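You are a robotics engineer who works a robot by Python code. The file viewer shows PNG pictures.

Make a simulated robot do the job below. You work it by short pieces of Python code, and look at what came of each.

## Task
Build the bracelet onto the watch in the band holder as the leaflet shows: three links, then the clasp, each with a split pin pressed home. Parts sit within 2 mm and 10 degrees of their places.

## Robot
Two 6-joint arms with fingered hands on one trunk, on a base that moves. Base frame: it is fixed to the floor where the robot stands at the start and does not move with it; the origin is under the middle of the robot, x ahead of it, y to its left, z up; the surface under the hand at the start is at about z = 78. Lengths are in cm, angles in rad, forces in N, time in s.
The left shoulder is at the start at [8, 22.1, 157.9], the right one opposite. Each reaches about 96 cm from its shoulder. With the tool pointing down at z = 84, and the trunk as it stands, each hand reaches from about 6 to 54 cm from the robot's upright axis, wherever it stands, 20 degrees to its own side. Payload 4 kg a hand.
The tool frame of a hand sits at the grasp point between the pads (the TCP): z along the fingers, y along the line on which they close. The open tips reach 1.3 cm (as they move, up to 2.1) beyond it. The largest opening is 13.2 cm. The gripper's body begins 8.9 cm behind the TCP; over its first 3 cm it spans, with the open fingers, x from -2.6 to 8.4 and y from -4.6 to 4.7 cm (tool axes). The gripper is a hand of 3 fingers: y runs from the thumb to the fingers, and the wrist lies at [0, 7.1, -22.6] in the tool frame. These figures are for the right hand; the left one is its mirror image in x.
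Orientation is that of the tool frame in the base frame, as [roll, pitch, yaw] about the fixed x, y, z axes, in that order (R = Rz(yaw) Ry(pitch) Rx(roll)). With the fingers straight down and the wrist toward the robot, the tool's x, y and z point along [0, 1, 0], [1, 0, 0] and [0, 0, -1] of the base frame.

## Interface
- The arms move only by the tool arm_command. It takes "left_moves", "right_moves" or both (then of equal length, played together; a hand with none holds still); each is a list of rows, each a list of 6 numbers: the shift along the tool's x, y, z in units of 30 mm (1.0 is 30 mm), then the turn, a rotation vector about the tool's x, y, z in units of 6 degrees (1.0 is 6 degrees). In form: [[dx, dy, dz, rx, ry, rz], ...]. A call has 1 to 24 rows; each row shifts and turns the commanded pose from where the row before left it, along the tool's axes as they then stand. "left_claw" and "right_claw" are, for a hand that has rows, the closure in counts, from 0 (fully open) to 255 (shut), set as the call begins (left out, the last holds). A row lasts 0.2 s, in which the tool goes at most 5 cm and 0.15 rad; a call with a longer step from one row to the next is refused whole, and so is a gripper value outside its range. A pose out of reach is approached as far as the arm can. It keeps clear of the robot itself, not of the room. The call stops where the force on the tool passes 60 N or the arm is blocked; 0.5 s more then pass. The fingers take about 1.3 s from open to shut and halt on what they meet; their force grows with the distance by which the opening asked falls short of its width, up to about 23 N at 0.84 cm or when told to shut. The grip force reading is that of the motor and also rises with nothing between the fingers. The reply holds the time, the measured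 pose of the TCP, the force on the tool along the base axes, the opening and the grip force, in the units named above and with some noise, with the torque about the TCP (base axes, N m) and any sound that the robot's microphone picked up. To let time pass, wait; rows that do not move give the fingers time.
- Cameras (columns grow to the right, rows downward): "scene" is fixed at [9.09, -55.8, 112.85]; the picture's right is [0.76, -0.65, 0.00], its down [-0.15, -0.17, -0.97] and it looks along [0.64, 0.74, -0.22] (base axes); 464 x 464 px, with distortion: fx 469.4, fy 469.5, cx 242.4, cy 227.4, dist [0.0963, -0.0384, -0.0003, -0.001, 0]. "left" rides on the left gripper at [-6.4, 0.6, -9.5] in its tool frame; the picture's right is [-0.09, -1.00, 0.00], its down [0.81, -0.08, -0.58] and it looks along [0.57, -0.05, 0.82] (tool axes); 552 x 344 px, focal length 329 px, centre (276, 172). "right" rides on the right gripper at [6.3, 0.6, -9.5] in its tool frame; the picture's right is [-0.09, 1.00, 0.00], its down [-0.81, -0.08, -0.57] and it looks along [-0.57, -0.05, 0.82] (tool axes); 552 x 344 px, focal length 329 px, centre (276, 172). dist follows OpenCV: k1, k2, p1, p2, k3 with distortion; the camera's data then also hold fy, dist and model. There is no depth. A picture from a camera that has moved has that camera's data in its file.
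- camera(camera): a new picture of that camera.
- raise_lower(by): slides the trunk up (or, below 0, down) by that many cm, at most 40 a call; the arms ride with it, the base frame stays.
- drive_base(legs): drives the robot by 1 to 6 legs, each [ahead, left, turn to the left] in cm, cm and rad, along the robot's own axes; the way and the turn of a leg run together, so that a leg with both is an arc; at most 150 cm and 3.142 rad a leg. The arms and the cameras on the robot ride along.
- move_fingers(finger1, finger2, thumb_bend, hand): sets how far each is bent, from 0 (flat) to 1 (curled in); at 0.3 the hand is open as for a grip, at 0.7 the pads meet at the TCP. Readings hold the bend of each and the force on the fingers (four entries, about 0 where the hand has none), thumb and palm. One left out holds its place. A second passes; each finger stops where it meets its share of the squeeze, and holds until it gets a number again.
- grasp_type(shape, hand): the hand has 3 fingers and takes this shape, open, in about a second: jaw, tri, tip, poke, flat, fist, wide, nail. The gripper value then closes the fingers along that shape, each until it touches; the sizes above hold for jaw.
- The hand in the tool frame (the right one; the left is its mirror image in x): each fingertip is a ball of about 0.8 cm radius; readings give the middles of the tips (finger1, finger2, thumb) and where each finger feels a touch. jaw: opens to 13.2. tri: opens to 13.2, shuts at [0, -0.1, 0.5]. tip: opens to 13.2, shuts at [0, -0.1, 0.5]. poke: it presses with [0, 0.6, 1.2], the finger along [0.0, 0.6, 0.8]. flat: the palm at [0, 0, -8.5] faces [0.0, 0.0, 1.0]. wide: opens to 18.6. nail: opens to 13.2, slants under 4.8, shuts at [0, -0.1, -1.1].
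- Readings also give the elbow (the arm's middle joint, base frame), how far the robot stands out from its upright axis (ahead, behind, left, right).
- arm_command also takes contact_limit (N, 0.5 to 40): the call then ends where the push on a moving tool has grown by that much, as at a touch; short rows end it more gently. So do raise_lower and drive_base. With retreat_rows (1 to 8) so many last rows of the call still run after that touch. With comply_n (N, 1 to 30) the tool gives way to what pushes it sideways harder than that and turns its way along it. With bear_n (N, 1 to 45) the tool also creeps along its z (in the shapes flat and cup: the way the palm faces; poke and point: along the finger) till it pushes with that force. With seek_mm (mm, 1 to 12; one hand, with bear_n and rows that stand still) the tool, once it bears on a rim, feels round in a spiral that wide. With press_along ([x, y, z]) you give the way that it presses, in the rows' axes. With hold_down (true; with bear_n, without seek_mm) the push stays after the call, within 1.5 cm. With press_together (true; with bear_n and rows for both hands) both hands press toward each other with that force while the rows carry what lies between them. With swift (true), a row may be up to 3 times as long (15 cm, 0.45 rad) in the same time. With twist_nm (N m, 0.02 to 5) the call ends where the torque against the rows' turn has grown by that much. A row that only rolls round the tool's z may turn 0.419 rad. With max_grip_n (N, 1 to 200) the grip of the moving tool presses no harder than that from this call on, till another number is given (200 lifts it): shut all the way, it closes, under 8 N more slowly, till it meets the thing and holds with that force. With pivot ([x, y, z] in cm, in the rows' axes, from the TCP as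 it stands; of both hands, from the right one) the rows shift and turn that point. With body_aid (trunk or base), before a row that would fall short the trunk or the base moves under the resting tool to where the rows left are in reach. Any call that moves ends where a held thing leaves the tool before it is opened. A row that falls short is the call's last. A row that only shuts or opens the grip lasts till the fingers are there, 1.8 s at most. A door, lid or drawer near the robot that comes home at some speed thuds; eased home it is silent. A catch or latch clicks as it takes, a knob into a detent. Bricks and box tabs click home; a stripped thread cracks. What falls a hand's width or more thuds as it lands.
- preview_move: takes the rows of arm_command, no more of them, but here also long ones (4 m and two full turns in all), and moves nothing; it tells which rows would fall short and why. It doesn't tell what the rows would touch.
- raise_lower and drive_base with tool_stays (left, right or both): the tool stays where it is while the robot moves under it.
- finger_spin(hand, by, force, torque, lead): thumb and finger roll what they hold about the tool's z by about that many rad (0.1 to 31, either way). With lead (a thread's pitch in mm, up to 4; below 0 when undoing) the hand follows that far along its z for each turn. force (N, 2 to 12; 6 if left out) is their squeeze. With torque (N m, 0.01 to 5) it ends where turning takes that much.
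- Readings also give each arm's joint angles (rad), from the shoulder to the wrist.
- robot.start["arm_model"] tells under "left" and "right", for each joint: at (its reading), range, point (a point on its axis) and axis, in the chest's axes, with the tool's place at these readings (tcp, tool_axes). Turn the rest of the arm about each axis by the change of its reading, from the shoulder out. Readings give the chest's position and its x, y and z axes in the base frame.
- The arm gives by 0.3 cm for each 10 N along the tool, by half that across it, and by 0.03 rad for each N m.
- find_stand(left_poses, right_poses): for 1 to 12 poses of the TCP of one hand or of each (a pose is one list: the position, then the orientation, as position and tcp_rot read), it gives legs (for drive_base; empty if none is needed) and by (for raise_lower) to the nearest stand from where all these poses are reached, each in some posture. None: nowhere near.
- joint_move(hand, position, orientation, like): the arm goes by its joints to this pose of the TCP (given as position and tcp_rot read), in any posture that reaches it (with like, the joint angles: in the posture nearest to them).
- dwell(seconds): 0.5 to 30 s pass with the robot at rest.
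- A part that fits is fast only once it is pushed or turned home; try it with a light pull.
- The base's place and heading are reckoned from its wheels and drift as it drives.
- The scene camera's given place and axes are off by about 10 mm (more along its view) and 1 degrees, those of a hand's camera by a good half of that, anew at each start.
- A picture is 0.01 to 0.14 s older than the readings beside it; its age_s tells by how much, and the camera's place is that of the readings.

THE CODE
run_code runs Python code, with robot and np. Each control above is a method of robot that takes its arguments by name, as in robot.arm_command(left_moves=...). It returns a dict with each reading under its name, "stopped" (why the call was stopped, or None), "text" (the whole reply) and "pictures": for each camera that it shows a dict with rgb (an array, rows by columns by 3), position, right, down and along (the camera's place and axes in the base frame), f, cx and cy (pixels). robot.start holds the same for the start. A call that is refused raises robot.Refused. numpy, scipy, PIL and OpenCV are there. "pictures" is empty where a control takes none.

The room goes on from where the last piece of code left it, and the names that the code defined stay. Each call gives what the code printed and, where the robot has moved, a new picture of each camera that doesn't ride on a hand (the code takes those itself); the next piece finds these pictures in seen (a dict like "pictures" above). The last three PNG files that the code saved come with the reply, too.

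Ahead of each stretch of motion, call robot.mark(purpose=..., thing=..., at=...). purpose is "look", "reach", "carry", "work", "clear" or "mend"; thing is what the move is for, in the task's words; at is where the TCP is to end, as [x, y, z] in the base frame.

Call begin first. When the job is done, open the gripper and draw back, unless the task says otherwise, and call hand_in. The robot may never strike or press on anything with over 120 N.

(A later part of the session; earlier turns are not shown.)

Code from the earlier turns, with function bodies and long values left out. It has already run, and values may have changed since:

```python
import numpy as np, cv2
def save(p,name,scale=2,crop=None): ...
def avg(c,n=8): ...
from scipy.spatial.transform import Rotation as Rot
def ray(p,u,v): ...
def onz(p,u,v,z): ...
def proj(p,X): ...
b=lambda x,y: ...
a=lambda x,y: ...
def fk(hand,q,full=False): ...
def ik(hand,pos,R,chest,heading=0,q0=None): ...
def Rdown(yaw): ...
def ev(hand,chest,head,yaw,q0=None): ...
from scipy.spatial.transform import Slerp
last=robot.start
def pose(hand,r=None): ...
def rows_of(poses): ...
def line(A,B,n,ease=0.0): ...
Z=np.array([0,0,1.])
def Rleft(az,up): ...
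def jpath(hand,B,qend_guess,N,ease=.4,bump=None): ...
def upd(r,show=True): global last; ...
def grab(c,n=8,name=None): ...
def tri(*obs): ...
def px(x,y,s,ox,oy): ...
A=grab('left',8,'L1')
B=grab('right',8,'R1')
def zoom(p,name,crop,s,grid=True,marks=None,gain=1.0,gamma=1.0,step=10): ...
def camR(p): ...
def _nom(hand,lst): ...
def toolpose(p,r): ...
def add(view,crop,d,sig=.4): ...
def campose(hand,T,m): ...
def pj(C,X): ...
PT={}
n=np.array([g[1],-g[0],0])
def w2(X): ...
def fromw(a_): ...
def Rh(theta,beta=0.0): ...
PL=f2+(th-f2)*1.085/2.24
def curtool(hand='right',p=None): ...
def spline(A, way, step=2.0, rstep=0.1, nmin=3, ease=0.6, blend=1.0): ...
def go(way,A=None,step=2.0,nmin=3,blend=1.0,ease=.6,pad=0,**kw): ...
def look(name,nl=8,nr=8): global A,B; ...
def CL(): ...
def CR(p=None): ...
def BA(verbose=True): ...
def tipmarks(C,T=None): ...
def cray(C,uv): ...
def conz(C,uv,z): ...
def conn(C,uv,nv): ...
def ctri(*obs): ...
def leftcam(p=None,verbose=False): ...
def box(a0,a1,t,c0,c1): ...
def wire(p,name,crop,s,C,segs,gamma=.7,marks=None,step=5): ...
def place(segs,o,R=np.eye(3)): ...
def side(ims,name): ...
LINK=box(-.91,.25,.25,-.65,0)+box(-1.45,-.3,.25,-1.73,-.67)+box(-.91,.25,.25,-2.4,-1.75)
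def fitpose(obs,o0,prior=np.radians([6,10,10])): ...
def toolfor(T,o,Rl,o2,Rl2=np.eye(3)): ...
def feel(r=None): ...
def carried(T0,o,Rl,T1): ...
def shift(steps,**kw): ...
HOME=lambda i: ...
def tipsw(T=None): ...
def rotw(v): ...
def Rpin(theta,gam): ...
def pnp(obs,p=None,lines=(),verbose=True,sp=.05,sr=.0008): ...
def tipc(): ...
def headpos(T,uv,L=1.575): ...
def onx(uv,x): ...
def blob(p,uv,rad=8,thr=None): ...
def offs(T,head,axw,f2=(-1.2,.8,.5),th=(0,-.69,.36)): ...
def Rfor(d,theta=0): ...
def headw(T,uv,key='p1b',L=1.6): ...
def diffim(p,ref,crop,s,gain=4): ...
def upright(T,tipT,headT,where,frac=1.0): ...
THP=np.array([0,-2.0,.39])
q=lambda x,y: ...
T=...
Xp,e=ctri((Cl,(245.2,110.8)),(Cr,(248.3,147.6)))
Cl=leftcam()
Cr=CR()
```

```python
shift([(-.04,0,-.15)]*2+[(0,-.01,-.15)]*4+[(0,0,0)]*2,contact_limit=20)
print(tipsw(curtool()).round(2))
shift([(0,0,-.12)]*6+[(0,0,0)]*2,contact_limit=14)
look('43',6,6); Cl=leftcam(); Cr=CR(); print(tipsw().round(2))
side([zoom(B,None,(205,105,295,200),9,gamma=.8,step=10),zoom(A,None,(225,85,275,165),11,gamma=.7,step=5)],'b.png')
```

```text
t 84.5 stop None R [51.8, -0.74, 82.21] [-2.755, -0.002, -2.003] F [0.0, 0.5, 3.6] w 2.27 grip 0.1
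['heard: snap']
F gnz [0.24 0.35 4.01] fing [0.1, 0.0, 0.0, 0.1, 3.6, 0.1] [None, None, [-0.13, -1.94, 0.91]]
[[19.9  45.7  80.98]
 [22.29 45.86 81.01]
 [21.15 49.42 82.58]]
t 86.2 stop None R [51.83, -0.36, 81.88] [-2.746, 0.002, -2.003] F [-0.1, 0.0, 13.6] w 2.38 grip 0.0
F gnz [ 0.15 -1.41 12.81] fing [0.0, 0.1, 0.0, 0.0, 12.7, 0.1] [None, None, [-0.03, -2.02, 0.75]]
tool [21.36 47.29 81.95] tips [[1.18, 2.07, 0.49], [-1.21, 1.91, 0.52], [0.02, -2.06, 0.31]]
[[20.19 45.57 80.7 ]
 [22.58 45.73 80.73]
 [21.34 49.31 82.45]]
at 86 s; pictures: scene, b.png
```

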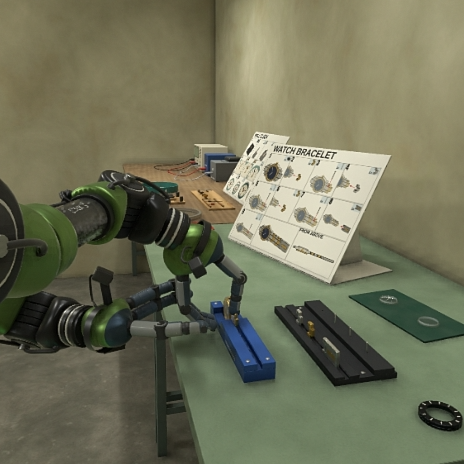

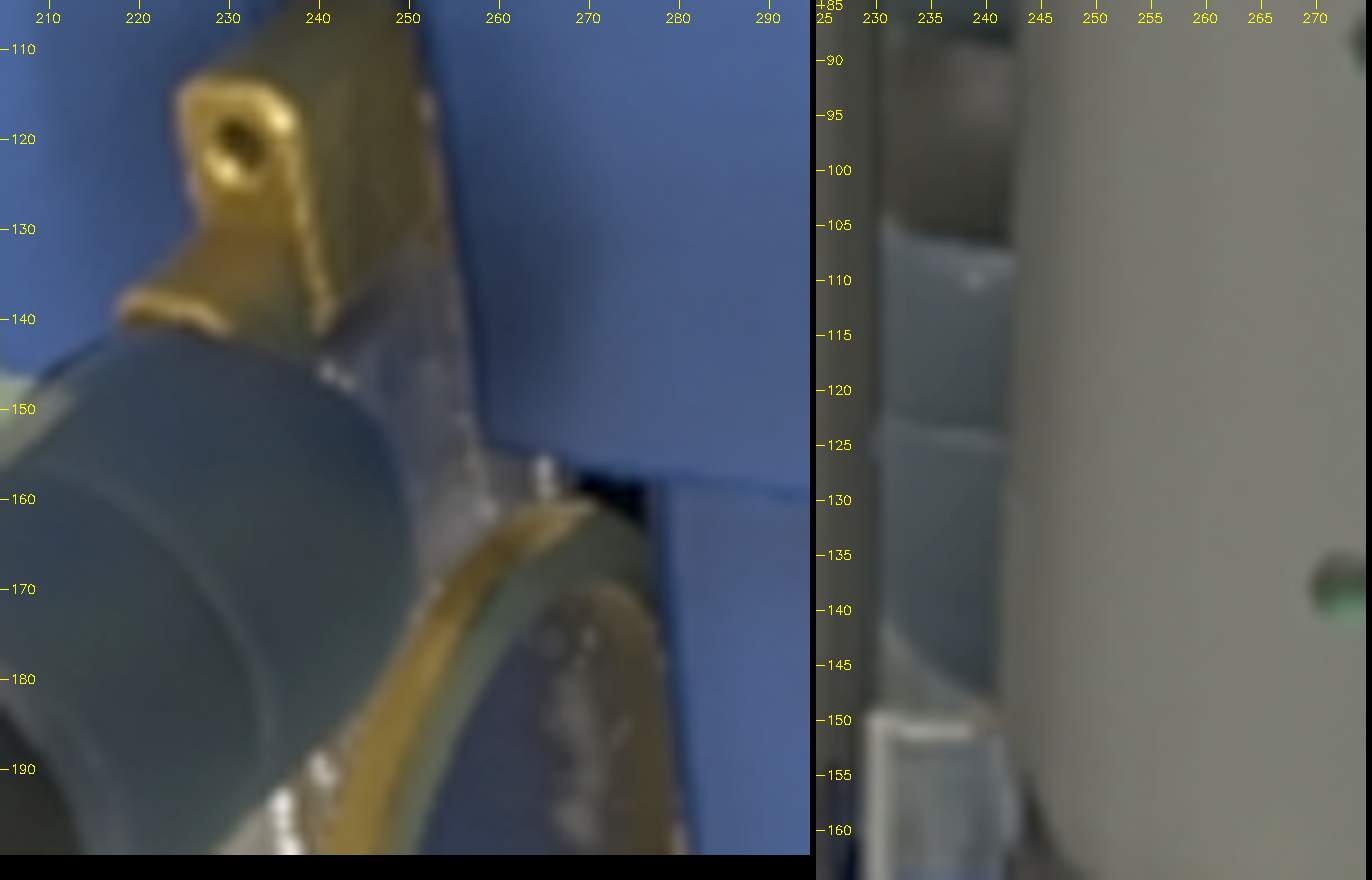

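```python
ch=np.array(last['chest position'])
for nm,w,th_,be in [('L2',[21.34,60.5,81.24],-30,-.05),('L3',[16.6,60.5,81.24],-26,-.05),('j2',[19,49.5,83.4],-36,-.05),('j3',[17.8,49.5,83.4],-36,-.05),('j3',[17.8,49.5,83.4],-33,-.05),('push3',[17.8,49.5,82],-33.5,.03),('push4',[14,49.5,82],-30,.03)]:
    R=Rh(th_,be); p=fromw(np.array(w)+[-.3,0,-.25])-R@PL
    q_,e,m=ik('right',p,R,ch,0,[-.3,.3,0,1.3,-.2,-1,-2.8]); print(nm,q_.round(2),round(e,2),round(m,2))
PLK=np.array([-.62,.02,.44]); RLK=Rh(-30,-.05)
T=B['tool']; grip=fromw([21.34-.3,60.5,81.24-.27])-RLK@PLK
Rm=Slerp([0,1],Rot.from_matrix([T[1],RLK]))(.3).as_matrix()
pp=spline(T,[(T[0]+Z*3.4+.3*n,Rm),(grip+Z*3.4-2*n,RLK),(grip+Z*2.0,RLK)],step=1.0,blend=1.6)
for p_,R_ in pp: print([w2(p_+R_@np.array(t)).round(1) for t in [(1.2,1.6,.52),(-1.2,1.6,.52),(0,-1.7,.39)]])
print(robot.preview_move(right_moves=rows_of(pp))['text'])
```

```text
L2 [-0.28  0.41  0.    1.16 -0.14 -0.93 -2.9 ] 0.0 0.1
L3 [-0.22  0.31  0.    1.29 -0.14 -0.98 -2.9 ] 0.0 0.1
j2 [-0.39  0.13  0.    1.61 -0.13 -1.11 -2.92] 0.0 0.08
j3 [-0.37  0.1   0.    1.64 -0.12 -1.11 -2.94] 0.0 0.06
j3 [-0.38  0.1   0.    1.64 -0.16 -1.12 -2.88] 0.0 0.12
push3 [-0.39  0.05  0.    1.64 -0.19 -0.99 -2.86] 0.0 0.14
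push4 [-0.34 -0.02  0.    1.72 -0.19 -1.   -2.85] 0.0 0.15
[array([20.2, 46. , 80.8]), array([22.6, 46. , 80.9]), array([21.4, 49. , 82.2])]
[array([20.1, 46.1, 81.4]), array([22.5, 46. , 81.4]), array([21.4, 49.1, 82.7])]
[array([20.1, 46.1, 82.1]), array([22.5, 46. , 82.1]), array([21.5, 49.1, 83.3])]
[array([20. , 46.2, 82.9]), array([22.4, 46. , 82.9]), array([21.5, 49.2, 84.1])]
[array([19.9, 46.6, 83.9]), array([22.3, 46.3, 83.8]), array([21.6, 49.6, 84.9])]
[array([19.8, 47.6, 84.4]), array([22.2, 47.1, 84.3]), array([21.6, 50.5, 85.3])]
[array([19.7, 48.8, 84.4]), array([22. , 48.2, 84.4]), array([21.6, 51.6, 85.2])]
[array([19.5, 50. , 84.4]), array([21.9, 49.4, 84.4]), array([21.5, 52.8, 85.1])]
[array([19.4, 51.3, 84.4]), array([21.7, 50.6, 84.4]), array([21.5, 54. , 85. ])]
[array([19.2, 52.6, 84.4]), array([21.5, 51.8, 84.3]), array([21.5, 55.3, 84.8])]
[array([19.1, 53.9, 84.4]), array([21.3, 53. , 84.4]), array([21.5, 56.5, 84.7])]
[array([19. , 55.1, 84.4]), array([21.2, 54.1, 84.4]), array([21.4, 57.6, 84.6])]
[array([18.8, 56.3, 84.4]), array([21. , 55.3, 84.4]), array([21.4, 58.7, 84.5])]
[array([18.7, 57.4, 84.3]), array([20.8, 56.3, 84.3]), array([21.4, 59.8, 84.3])]
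[array([18.7, 58.4, 84. ]), array([20.8, 57.2, 84. ]), array([21.4, 60.6, 84. ])]
[array([18.7, 59.1, 83.6]), array([20.8, 57.9, 83.6]), array([21.4, 61.4, 83.6])]
[array([18.7, 59.6, 83.2]), array([20.8, 58.4, 83.2]), array([21.4, 61.9, 83.2])]
[array([18.7, 60. , 83. ]), array([20.8, 58.8, 83. ]), array([21.4, 62.3, 82.9])]
every row is in reach
right fingertips at the last pose, as now bent (base frame): [[61.9, -8.4, 82.2], [61.8, -6.0, 82.2], [65.9, -6.8, 82.0]]
at 86 s; pictures: scene
```

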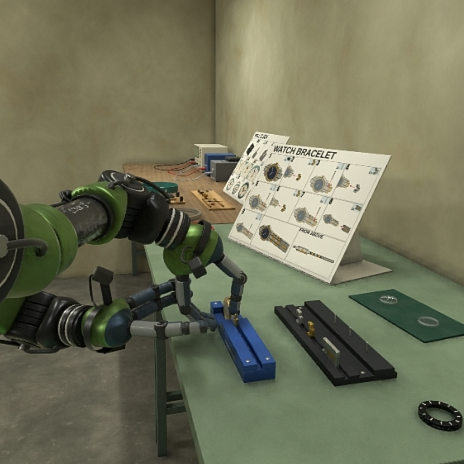

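```python
robot.mark(purpose='reach',thing='silver link',at=[float(x) for x in grip])
pp=spline((T[0]-Z*.35,T[1]),[(T[0]+Z*3.4+.3*n,Rm),(grip+Z*3.4-2*n,RLK),(grip+Z*2.0,RLK)],step=1.0,blend=1.6)
r=upd(robot.arm_command(right_moves=rows_of(pp)+[[0.]*6])); feel()
look('44',8,8); Cl=leftcam(verbose=True); Cr=CR(); print(tipsw().round(2))
zoom(B,'a.png',(0,0,552,344),2.5,step=50,gamma=.8,marks=[pj(Cr,PT[k]) for k in PT])
side([zoom(A,None,(215,120,280,175),14,gamma=.7,step=5),zoom(B,None,(262,110,312,180),9,gamma=.8,step=5,marks=[pj(Cr,PT[k]) for k in ['L2c','L2t']])],'b.png')
```

```text
t 90.1 stop None R [63.94, -7.09, 82.95] [3.08, 0.005, -1.473] F [-0.7, -0.1, -0.3] w 2.31 grip 0.1
F gnz [-0.38 -0.59 -0.3 ] fing [0.0, 0.0, 0.0, 0.1, 0.0, 0.0] None
tool [20.36 61.04 82.92] tips [[1.18, 2.07, 0.49], [-1.21, 1.91, 0.52], [0.04, -2.0, 0.51]]
22 [ 0.0309 -0.0629 -0.091   0.     -0.0004  0.001 ] 0.09605775992022814
[[18.29 59.83 82.56]
 [20.43 58.76 82.53]
 [21.32 62.76 82.28]]
at 90 s; pictures: scene, a.png, b.png
```

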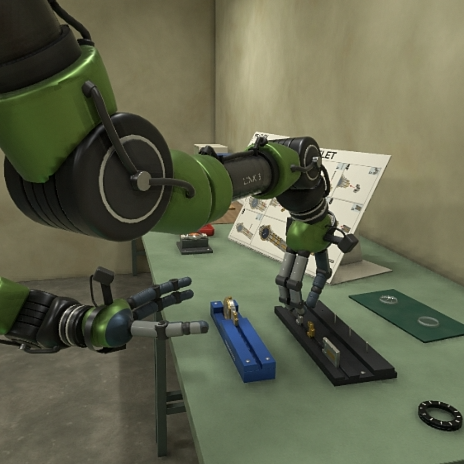

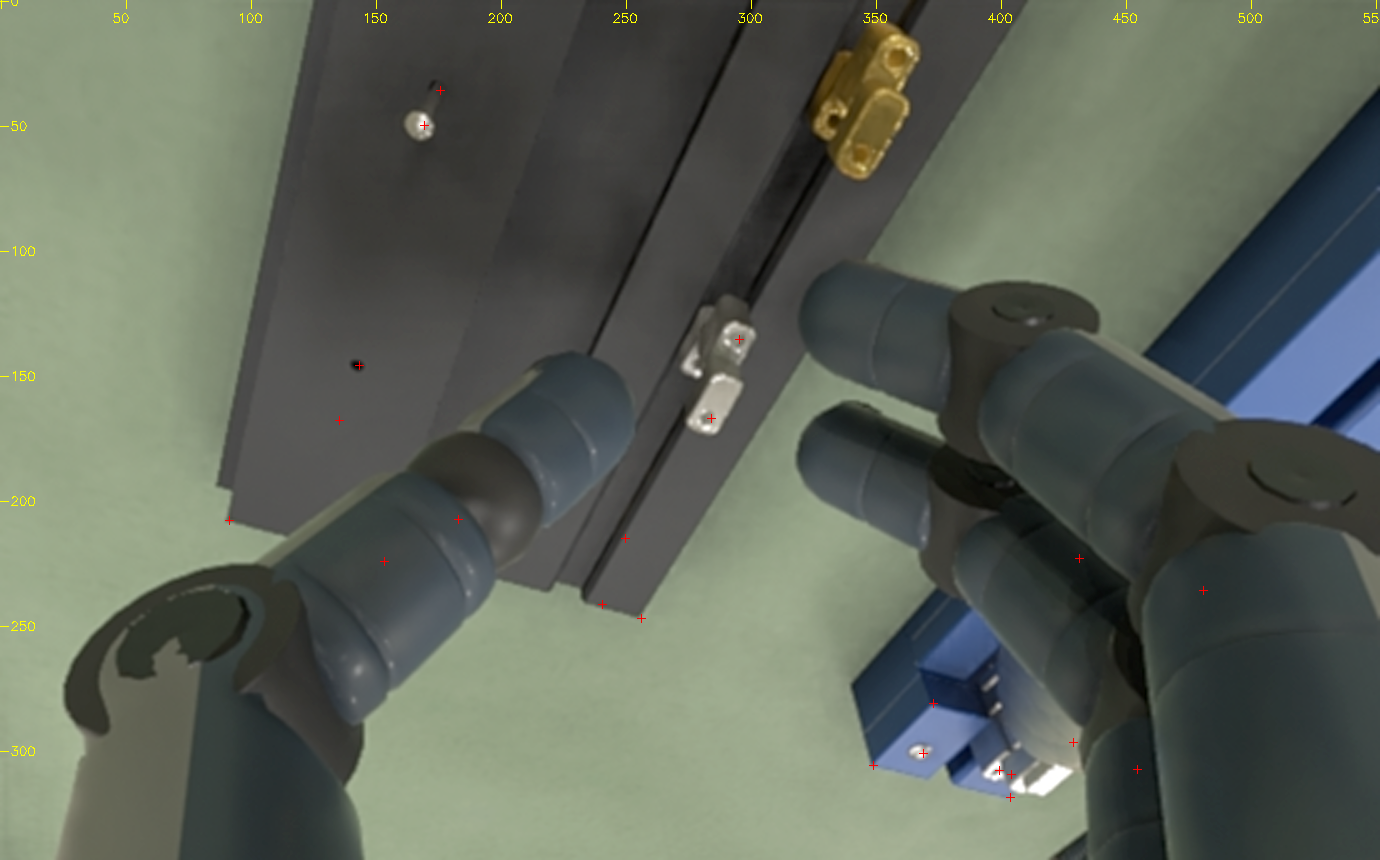

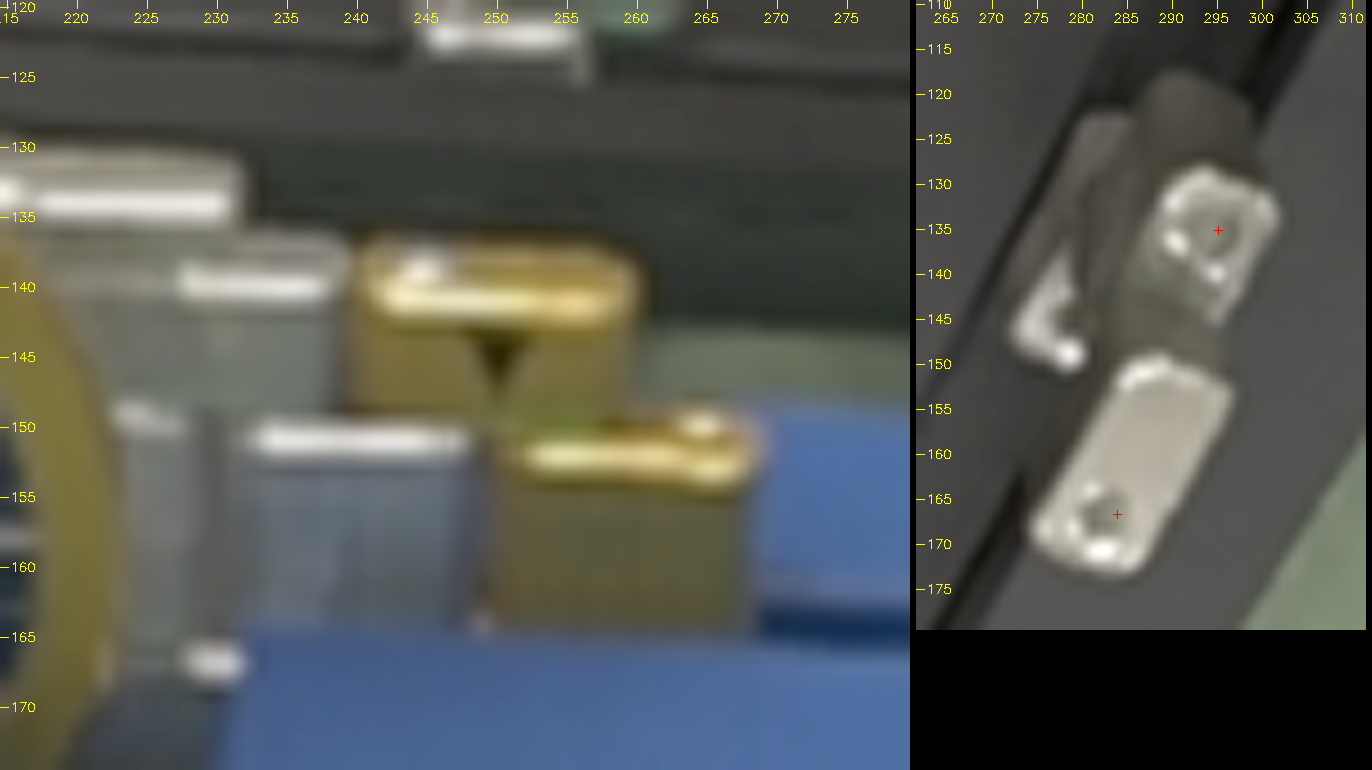

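```python
import inspect
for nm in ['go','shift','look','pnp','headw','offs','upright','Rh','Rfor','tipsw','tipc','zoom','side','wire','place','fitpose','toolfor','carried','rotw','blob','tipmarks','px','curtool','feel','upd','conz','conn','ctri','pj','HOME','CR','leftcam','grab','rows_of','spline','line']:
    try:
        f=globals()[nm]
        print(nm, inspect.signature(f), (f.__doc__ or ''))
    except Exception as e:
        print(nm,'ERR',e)
print({k:np.round(w2(v),2).tolist() for k,v in PT.items()})
```

```text
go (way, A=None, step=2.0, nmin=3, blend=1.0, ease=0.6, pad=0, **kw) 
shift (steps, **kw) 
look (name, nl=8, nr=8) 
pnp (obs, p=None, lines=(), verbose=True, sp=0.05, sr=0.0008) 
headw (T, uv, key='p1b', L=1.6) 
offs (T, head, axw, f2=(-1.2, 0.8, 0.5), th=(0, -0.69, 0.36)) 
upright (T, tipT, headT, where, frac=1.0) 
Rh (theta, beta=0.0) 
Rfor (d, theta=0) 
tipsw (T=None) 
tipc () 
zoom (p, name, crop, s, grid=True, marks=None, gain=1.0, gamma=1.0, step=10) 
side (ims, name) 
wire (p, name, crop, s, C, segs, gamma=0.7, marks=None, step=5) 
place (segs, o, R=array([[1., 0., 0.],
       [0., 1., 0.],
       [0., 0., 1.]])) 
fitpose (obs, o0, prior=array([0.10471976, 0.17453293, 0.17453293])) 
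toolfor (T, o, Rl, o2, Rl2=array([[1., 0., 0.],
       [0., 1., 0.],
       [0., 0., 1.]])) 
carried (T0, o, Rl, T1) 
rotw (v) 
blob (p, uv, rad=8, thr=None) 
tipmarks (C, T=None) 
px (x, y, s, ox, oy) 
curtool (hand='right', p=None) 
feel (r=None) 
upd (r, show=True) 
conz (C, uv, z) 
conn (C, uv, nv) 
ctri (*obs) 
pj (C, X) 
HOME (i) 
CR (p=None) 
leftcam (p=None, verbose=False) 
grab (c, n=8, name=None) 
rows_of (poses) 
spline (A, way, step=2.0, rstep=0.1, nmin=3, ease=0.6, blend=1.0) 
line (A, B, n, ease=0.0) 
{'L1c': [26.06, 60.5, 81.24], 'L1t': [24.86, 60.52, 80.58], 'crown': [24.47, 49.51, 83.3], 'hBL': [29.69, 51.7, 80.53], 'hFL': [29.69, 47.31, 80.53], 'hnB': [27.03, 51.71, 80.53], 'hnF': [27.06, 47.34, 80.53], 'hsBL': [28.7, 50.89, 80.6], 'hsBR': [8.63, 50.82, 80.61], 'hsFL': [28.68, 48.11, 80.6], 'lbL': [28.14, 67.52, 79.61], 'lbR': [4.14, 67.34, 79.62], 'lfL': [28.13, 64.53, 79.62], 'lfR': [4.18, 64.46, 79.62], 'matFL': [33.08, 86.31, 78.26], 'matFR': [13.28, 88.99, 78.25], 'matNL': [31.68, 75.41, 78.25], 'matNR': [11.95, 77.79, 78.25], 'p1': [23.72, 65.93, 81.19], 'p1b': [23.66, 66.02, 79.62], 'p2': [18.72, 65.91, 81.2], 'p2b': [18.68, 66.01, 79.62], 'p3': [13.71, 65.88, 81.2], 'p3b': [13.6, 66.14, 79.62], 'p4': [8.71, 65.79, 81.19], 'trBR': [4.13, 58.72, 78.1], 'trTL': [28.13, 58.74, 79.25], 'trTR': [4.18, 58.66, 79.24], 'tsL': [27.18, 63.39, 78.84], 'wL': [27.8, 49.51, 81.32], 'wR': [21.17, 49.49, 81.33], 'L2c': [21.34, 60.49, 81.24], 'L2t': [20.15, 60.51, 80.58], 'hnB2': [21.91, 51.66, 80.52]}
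at 90 s; pictures: none, as the robot has not moved
```

```python
print(last.keys())
print(B.keys())
T=B['tool']; print(type(T), T)
Cr=CR(B)
for k in ['L2c','L2t','p2','p2b','p1b','p3','p3b']:
    print(k, np.round(pj(Cr,PT[k]),1))
zoom(B,'b44.png',(100,0,400,250),3,gamma=0.8)
```

```text
dict_keys(['stopped', 'text', 'clock', 'left_position', 'left_tcp_rot', 'left_ft_force', 'left_wrist_torque', 'left_width', 'left_grip_force', 'left_shape', 'left_bend', 'left_finger forces', 'left_fingertips', 'left_joint angles', 'left_elbow', 'right_position', 'right_tcp_rot', 'right_ft_force', 'right_wrist_torque', 'right_width', 'right_grip_force', 'right_shape', 'right_bend', 'right_finger forces', 'right_fingertips', 'right_joint angles', 'right_elbow', "right joints allow a turn about the tool's z of", 'trunk travel left (down, up)', 'robot x, y, heading', 'stands out', 'chest position', 'chest axes', 'pictures'])
dict_keys(['position', 'right', 'down', 'along', 'f', 'cx', 'cy', 'age_s', 'rgb', 'sd', 'cam', 'tool', 'read'])
<class 'tuple'> (array([63.96123223, -7.06169573, 82.91968796]), array([[ 0.09673645, -0.99330563, -0.06313466],
       [-0.99530138, -0.09680529, -0.00197489],
       [-0.0041501 ,  0.06302906, -0.99800306]]))
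L2c [283.8 166.6]
L2t [295. 135.]
p2 [169.1  49.4]
p2b [175.4  35.4]
p1b [143.3 145.4]
p3 [ 224.9 -141.4]
p3b [ 221.  -140.2]
at 90 s; pictures: b44.png
```

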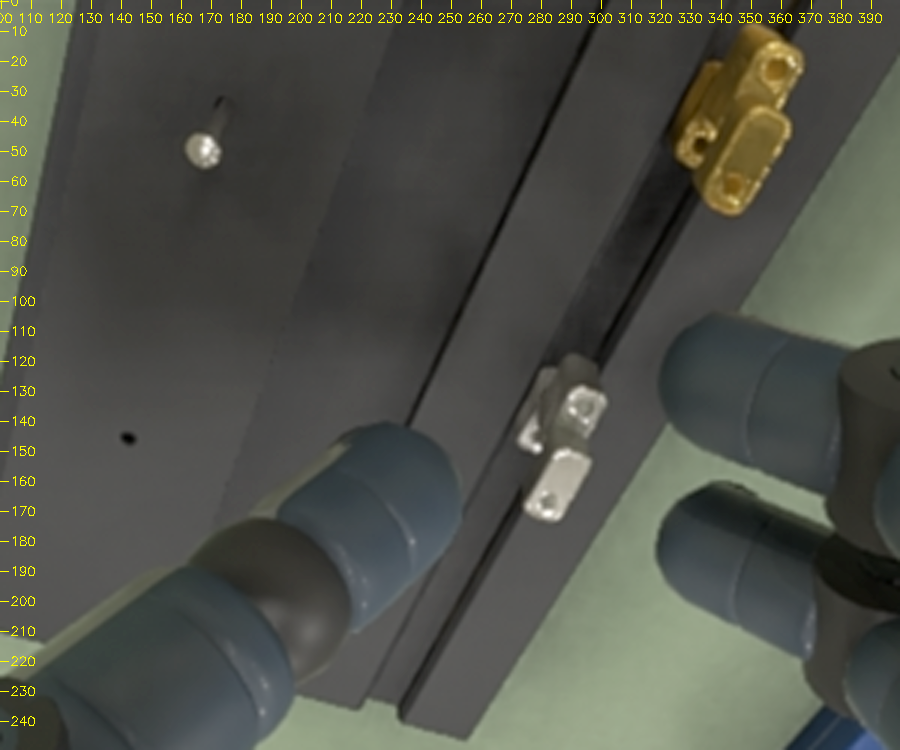

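```python
T0=B['tool']
res=pnp([('L2c',(282.3,166.9)),('L2t',(294.0,135.2)),('p2',(167.5,49.7)),('p2b',(173.5,34.5)),('p1b',(142.3,145.8))])
T=B['tool']
print('before',w2(T0[0]),'after',w2(T[0]))
Cr=CR(B)
for k in ['L2c','L2t','p2','p2b','p1b']:
    print(k, np.round(pj(Cr,PT[k]),1))
print('L3c',w2(conz(Cr,(344,61.5),81.24)),'L3t',w2(conz(Cr,(359,22.5),80.58)))
print('grip',w2(grip), 'cur',w2(curtool()[0]))
print(last['right_fingertips'], last['right_bend'], last['right_width'])
print(tipsw())
```

```text
pnp shift [-0.012 -0.048 -0.026] res px [ 0.4 -0.1 -0.1 -0.  -0.2 -0.3  0.3  0.8 -0.4 -0.3]
before [20.36496192 61.04240412 82.91968796] after [20.35293187 60.99408398 82.89357709]
L2c [282.7 166.8]
L2t [293.9 135.2]
p2 [167.3  49.4]
p2b [173.8  35.3]
p1b [141.9 145.5]
L3c [16.6627864 60.4771748 81.24     ] L3t [15.45176166 60.46279982 80.58      ]
grip [20.52404717 60.84634348 81.40845053] cur [20.36496192 61.04240412 82.91968796]
[[1.18, 2.07, 0.49], [-1.21, 1.91, 0.52], [0.04, -2.0, 0.51]] [0.63, 0.63, 0.63] 2.31
[[18.27760497 59.77825119 82.53002675]
 [20.42088907 58.70865291 82.50014779]
 [21.31150396 62.70853326 82.25835805]]
at 90 s; pictures: none, as the robot has not moved
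```

```python
robot.mark(purpose='reach',thing='silver link',at=[float(x) for x in grip])
r=go([(grip,RLK)],A=T,step=0.6,pad=2,right_claw=225,max_grip_n=10,contact_limit=3)
look('45')
Cr=CR(B)
for k in ['L2c','L2t','p2','p2b','p1b']:
    print(k, np.round(pj(Cr,PT[k]),1))
print(w2(B['tool'][0]))
zoom(B,'b45.png',(110,0,400,250),3,gamma=0.8)
```

```text
t 91.6 stop None R [63.92, -6.81, 81.45] [3.094, -0.001, -1.48] F [0.0, 0.1, 0.3] w 1.48 grip 0.0
tool [20.61 60.91 81.43] tips [[1.15, 1.55, 0.53], [-1.2, 1.63, 0.51], [0.03, -1.61, 0.42]]
L2c [287.2 183.2]
L2t [299.8 148.2]
p2 [156.2  53.9]
p2b [165.6  37.8]
p1b [133.  158.3]
[20.60681875 60.9110591  81.43409225]
at 92 s; pictures: scene, b45.png
```

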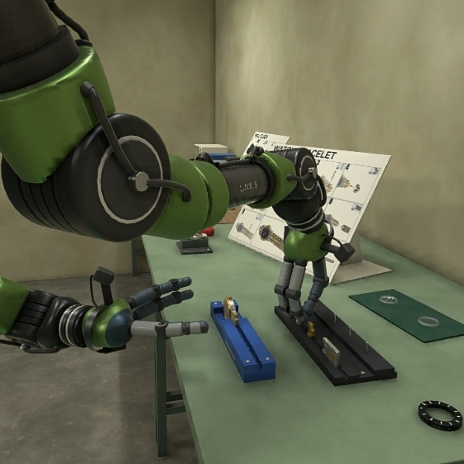

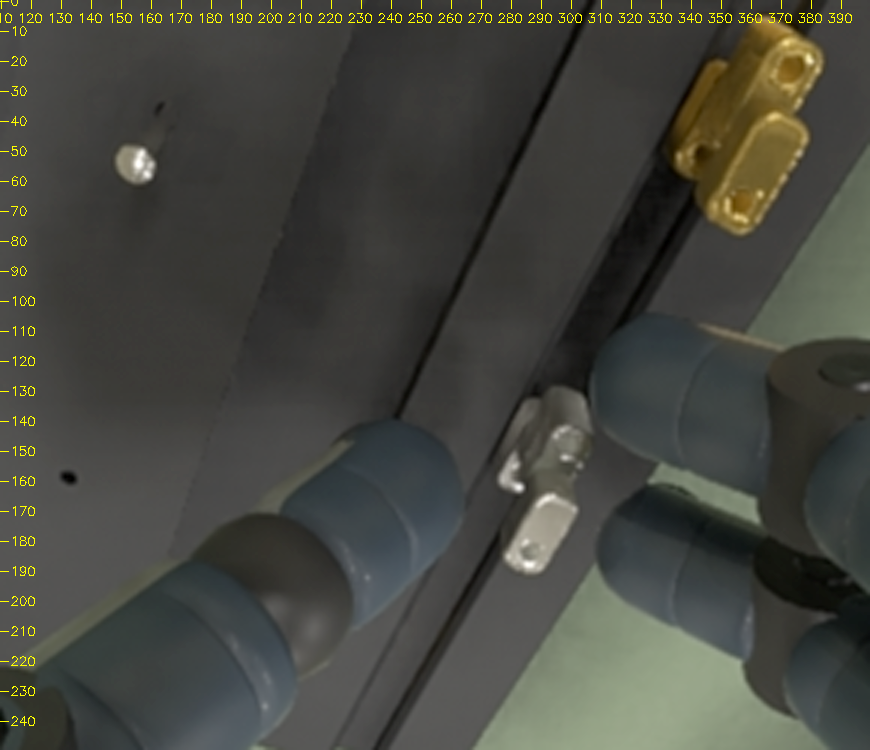

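```python
res=pnp([('L2c',(286.9,183.1)),('L2t',(299.3,147.5)),('p2',(154.7,54.3)),('p2b',(163.0,35.6)),('p1b',(132.6,158.7))])
T=B['tool']
print(w2(T[0]), 'target',w2(grip))
print('pinch',w2(T[0]+T[1]@np.array(PLK)))
print(tipsw())
```

```text
pnp shift [ 0.025 -0.039 -0.046] res px [-0.2  0.   0.   0.4 -0.2 -1.2  1.1  1.4 -0.8 -0.5]
[20.63176504 60.87236063 81.38807597] target [20.52404717 60.84634348 81.40845053]
pinch [21.14851714 60.52757139 80.94934182]
[[18.85009604 60.08156148 80.93399197]
 [20.847832   58.8414725  80.95702089]
 [21.39726311 62.26380174 80.89077895]]
at 92 s; pictures: none, as the robot has not moved
```

```python
r=robot.arm_command(right_moves=[[0]*6]*4,right_claw=255,max_grip_n=10); upd(r); feel(r)
look('46')
print(w2(B['tool'][0]))
zoom(B,'b46.png',(230,100,350,220),7,gamma=0.8)
```

```text
t 93.2 stop None R [63.9, -6.81, 81.43] [3.094, -0.001, -1.48] F [-1.1, 0.2, 0.1] w 0.0 grip 10.1
F gnz [-0.13 -0.26  0.09] fing [0.1, 6.9, 0.0, 0.0, 7.8, 0.0] [None, [-0.78, 0.29, 0.49], [-0.25, -0.03, 0.32]]
tool [20.6  60.9  81.41] tips [[1.16, 0.33, 0.26], [-1.18, 0.84, 0.52], [-0.08, -0.61, 0.26]]
[20.60231833 60.90072976 81.41431127]
at 93 s; pictures: scene, b46.png
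```

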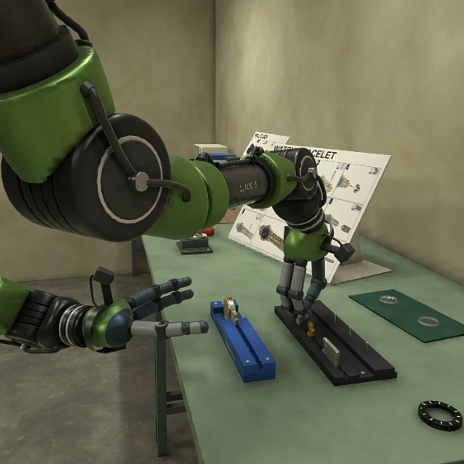

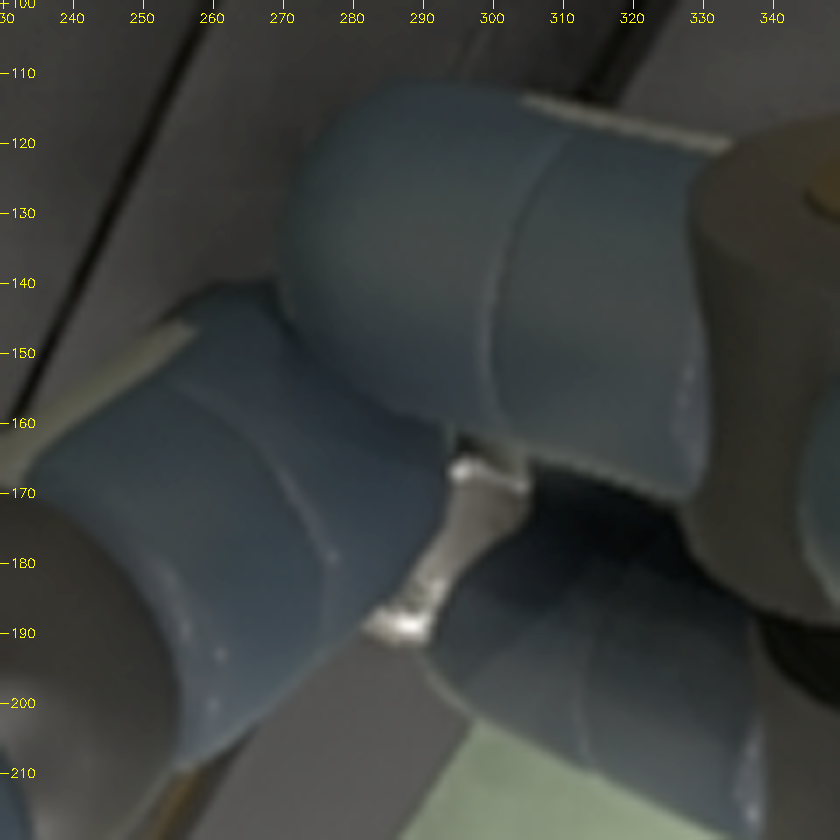

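```python
Tg=(T[0].copy(),T[1].copy())   # true pose at grasp
print(HOME(1), w2(HOME(1)) if np.ndim(HOME(1))==1 else '')
pin_t=Tg[1].T@(fromw([21.15,60.5,80.95])-Tg[0]); print('pinch in tool',pin_t)
RH2=Rh(-36,-.05)
hov=fromw([20.0-1.0-.19,49.49,83.3-.29])-RH2@pin_t
print('hover',w2(hov))
robot.mark(purpose='carry',thing='silver link',at=[float(x) for x in hov])
up=Tg[0]+2.9*Z
r=go([(up,Tg[1]),(hov+0.9*Z,RH2),(hov,RH2)],A=Tg,step=1.6,pad=2,blend=0.6)
feel(r)
look('47')
print(w2(B['tool'][0]))
zoom(B,'b47.png',(200,60,400,260),4,gamma=0.8)
zoom(A,'a47.png',(200,80,340,190),6,gamma=0.8)
```

```text
[53.30045403 -2.59293266 82.04      ] [19.96 49.49 82.04]
pinch in tool [-0.63503165  0.04316581  0.44045656]
hover [18.33452843 49.91594989 83.44774872]
t 95.8 stop None R [52.79, -4.29, 83.55] [3.086, 0.0, -1.376] F [-0.5, 0.3, -0.3] w 0.0 grip 10.1
F gnz [ 0.29 -0.17 -0.11] fing [0.0, 7.2, 0.1, 0.0, 8.5, 0.0] [None, [-0.75, 0.27, 0.46], [-0.33, -0.23, 0.32]]
tool [18.22 49.76 83.51] tips [[1.16, 0.33, 0.26], [-1.17, 0.73, 0.48], [-0.08, -0.61, 0.26]]
[18.22088226 49.75775078 83.50767372]
at 96 s; pictures: scene, b47.png, a47.png
```

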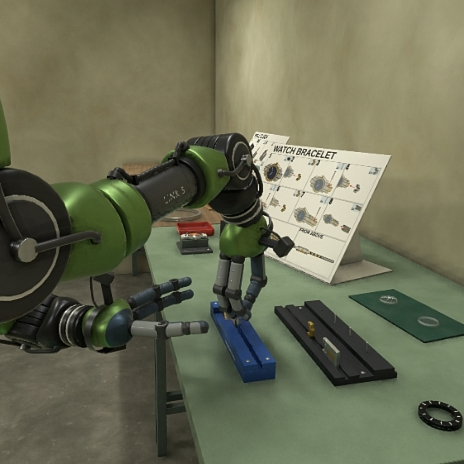

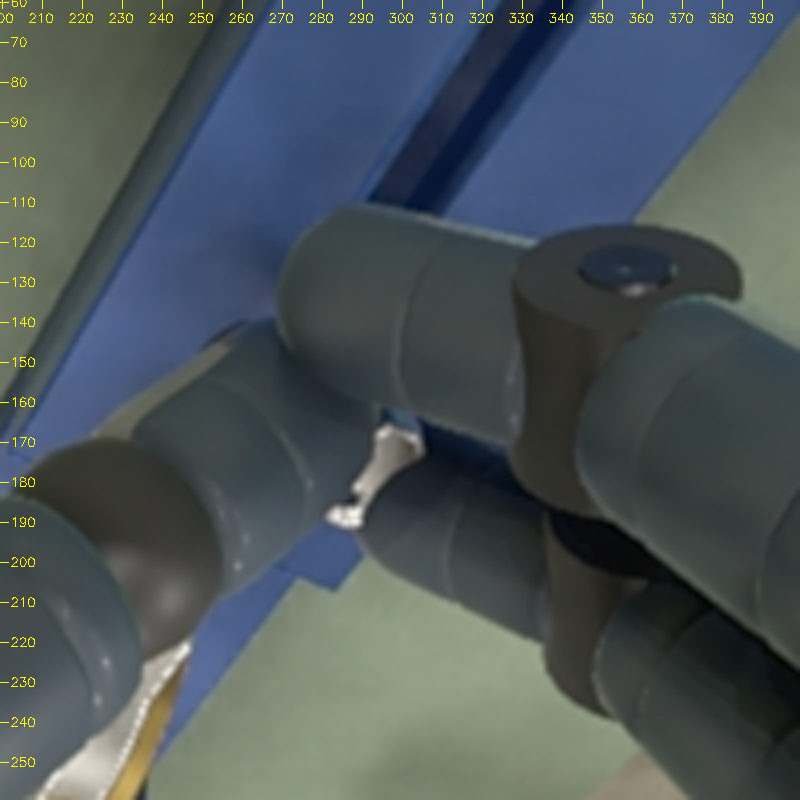

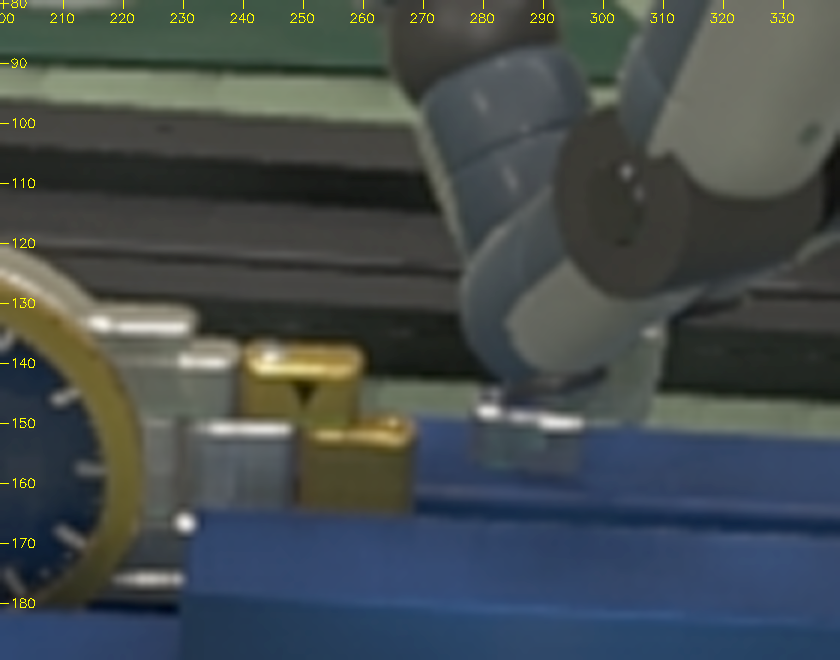

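```python
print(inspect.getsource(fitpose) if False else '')
T=B['tool']
o_,Rl_=carried(Tg,fromw([21.34,60.49,81.24]),np.eye(3),T)
print(w2(o_)); print(Rl_)
Cl=leftcam(A); Cr=CR(B)
segs=place(LINK,o_,Rl_)
s1=place(LINK,HOME(0),np.eye(3))
wire(A,'a47w.png',(240,110,330,180),10,Cl,list(segs)+list(s1))
wire(B,'b47w.png',(260,140,330,210),10,Cr,list(segs))
zoom(A,'a47z.png',(265,120,320,170),16,gamma=0.6,step=5)
```

```text
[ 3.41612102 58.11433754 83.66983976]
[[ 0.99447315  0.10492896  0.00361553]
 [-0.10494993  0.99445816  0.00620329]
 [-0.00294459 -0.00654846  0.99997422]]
at 96 s; pictures: a47w.png, b47w.png, a47z.png
```

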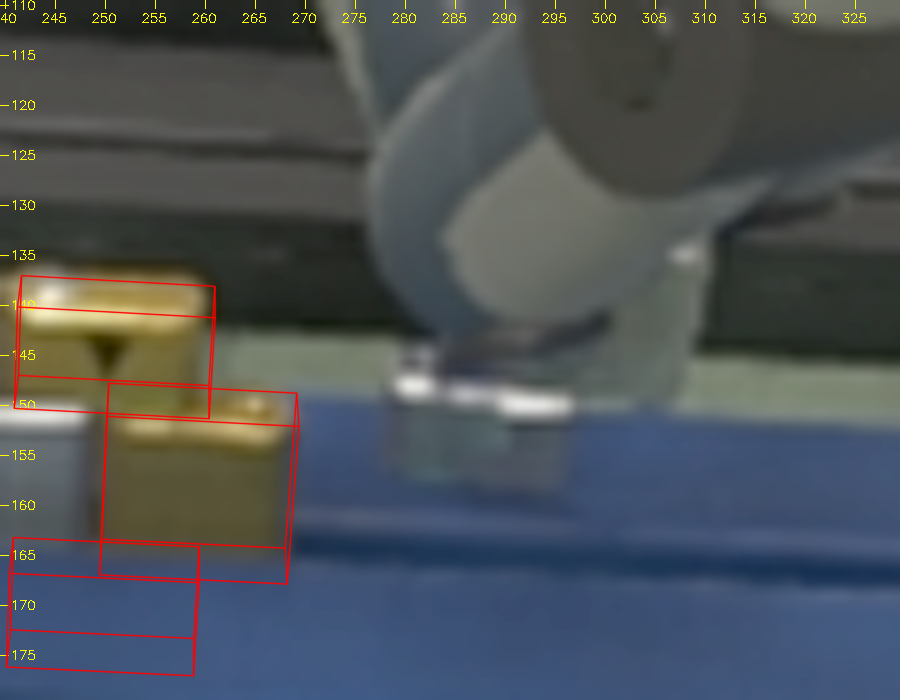

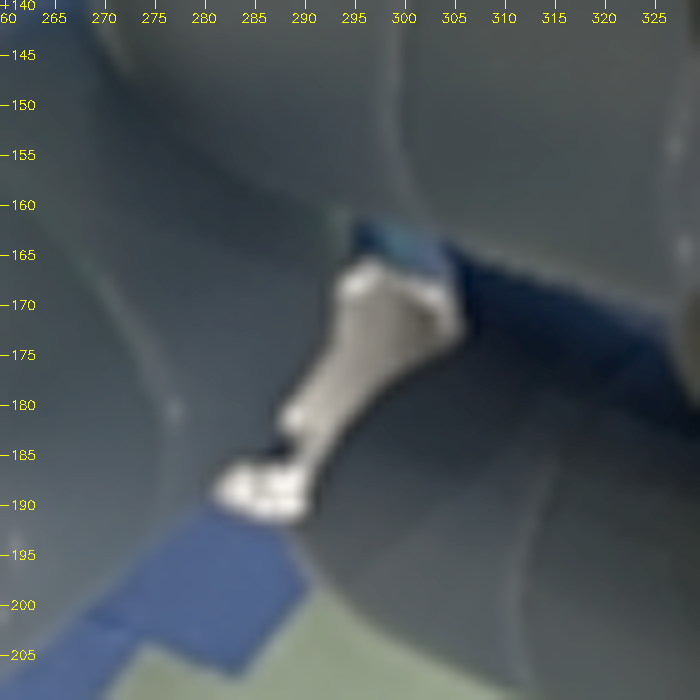

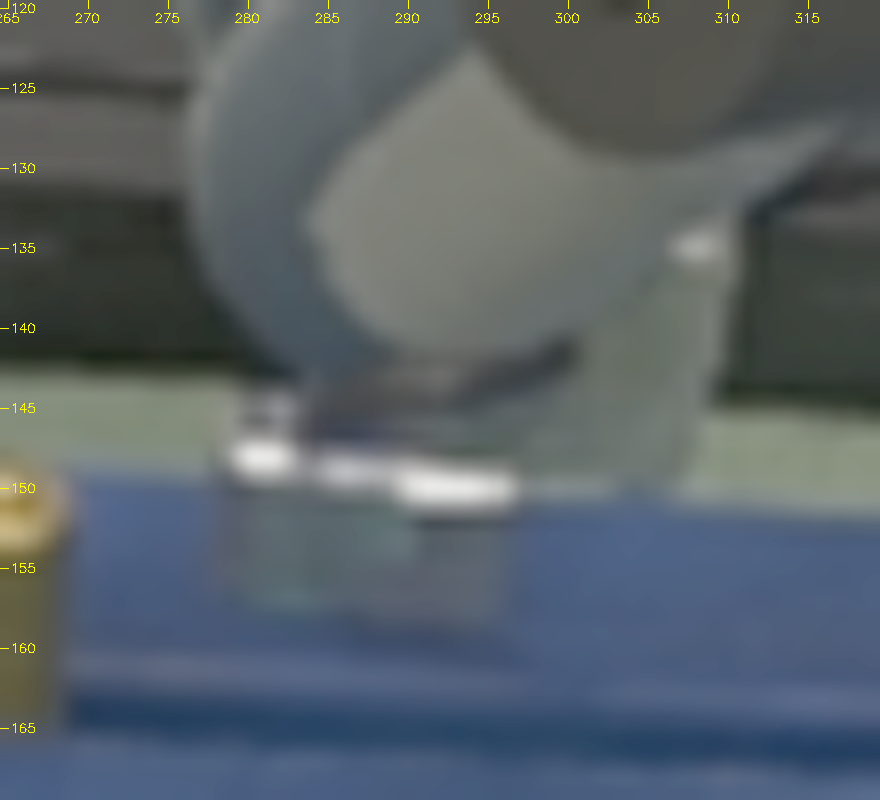

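```python
import dis
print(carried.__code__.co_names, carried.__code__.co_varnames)
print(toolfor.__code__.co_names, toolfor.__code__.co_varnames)
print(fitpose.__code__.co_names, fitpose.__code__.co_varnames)
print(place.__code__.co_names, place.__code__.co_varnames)
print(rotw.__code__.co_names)
o2_,R2_=carried(Tg,np.array([21.34,60.49,81.24]),np.eye(3),T)
print(o2_, w2(o2_))
X=fromw([21.34,60.49,81.24]); Xt=Tg[1].T@(X-Tg[0]); print(w2(T[0]+T[1]@Xt))
print(w2(Tg[0]), np.array(LINK).shape, np.array(LINK)[:3])
```

```text
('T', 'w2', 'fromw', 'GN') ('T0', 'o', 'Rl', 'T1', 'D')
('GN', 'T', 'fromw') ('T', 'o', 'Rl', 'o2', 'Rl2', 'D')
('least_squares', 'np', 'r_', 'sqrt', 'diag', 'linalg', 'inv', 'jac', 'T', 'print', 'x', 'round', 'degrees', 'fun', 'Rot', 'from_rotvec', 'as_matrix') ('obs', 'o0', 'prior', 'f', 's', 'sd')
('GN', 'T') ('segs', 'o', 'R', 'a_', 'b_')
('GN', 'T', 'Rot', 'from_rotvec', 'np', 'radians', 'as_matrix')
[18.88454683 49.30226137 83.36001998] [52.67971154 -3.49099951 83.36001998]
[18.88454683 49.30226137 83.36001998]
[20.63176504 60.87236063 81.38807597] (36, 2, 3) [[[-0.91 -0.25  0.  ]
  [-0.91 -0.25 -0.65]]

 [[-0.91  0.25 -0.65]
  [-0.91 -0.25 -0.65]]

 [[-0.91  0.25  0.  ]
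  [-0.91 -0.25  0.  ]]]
at 96 s; pictures: none, as the robot has not moved
```

```python
segs=place(LINK,fromw(o2_),R2_)
wire(A,'a47w.png',(265,115,325,170),15,Cl,list(segs))
# groove edges in the right picture
gl=[]
for nn,zz in [(49.49-.435,80.53),(49.49+.435,80.53),(47.31,80.53),(51.7,80.53),(49.49-.29,80.38),(49.49+.29,80.38)]:
    gl.append([fromw([12,nn,zz]),fromw([21.9,nn,zz])])
wire(B,'b47w.png',(190,0,420,260),4,Cr,list(segs)+gl,step=10)
wire(B,'b47x.png',(270,150,320,200),16,Cr,list(segs))
print(np.degrees(Rot.from_matrix(R2_).as_rotvec()))
```

```text
[-0.3659878   0.18828178 -6.02372961]
at 96 s; pictures: a47w.png, b47w.png, b47x.png
```

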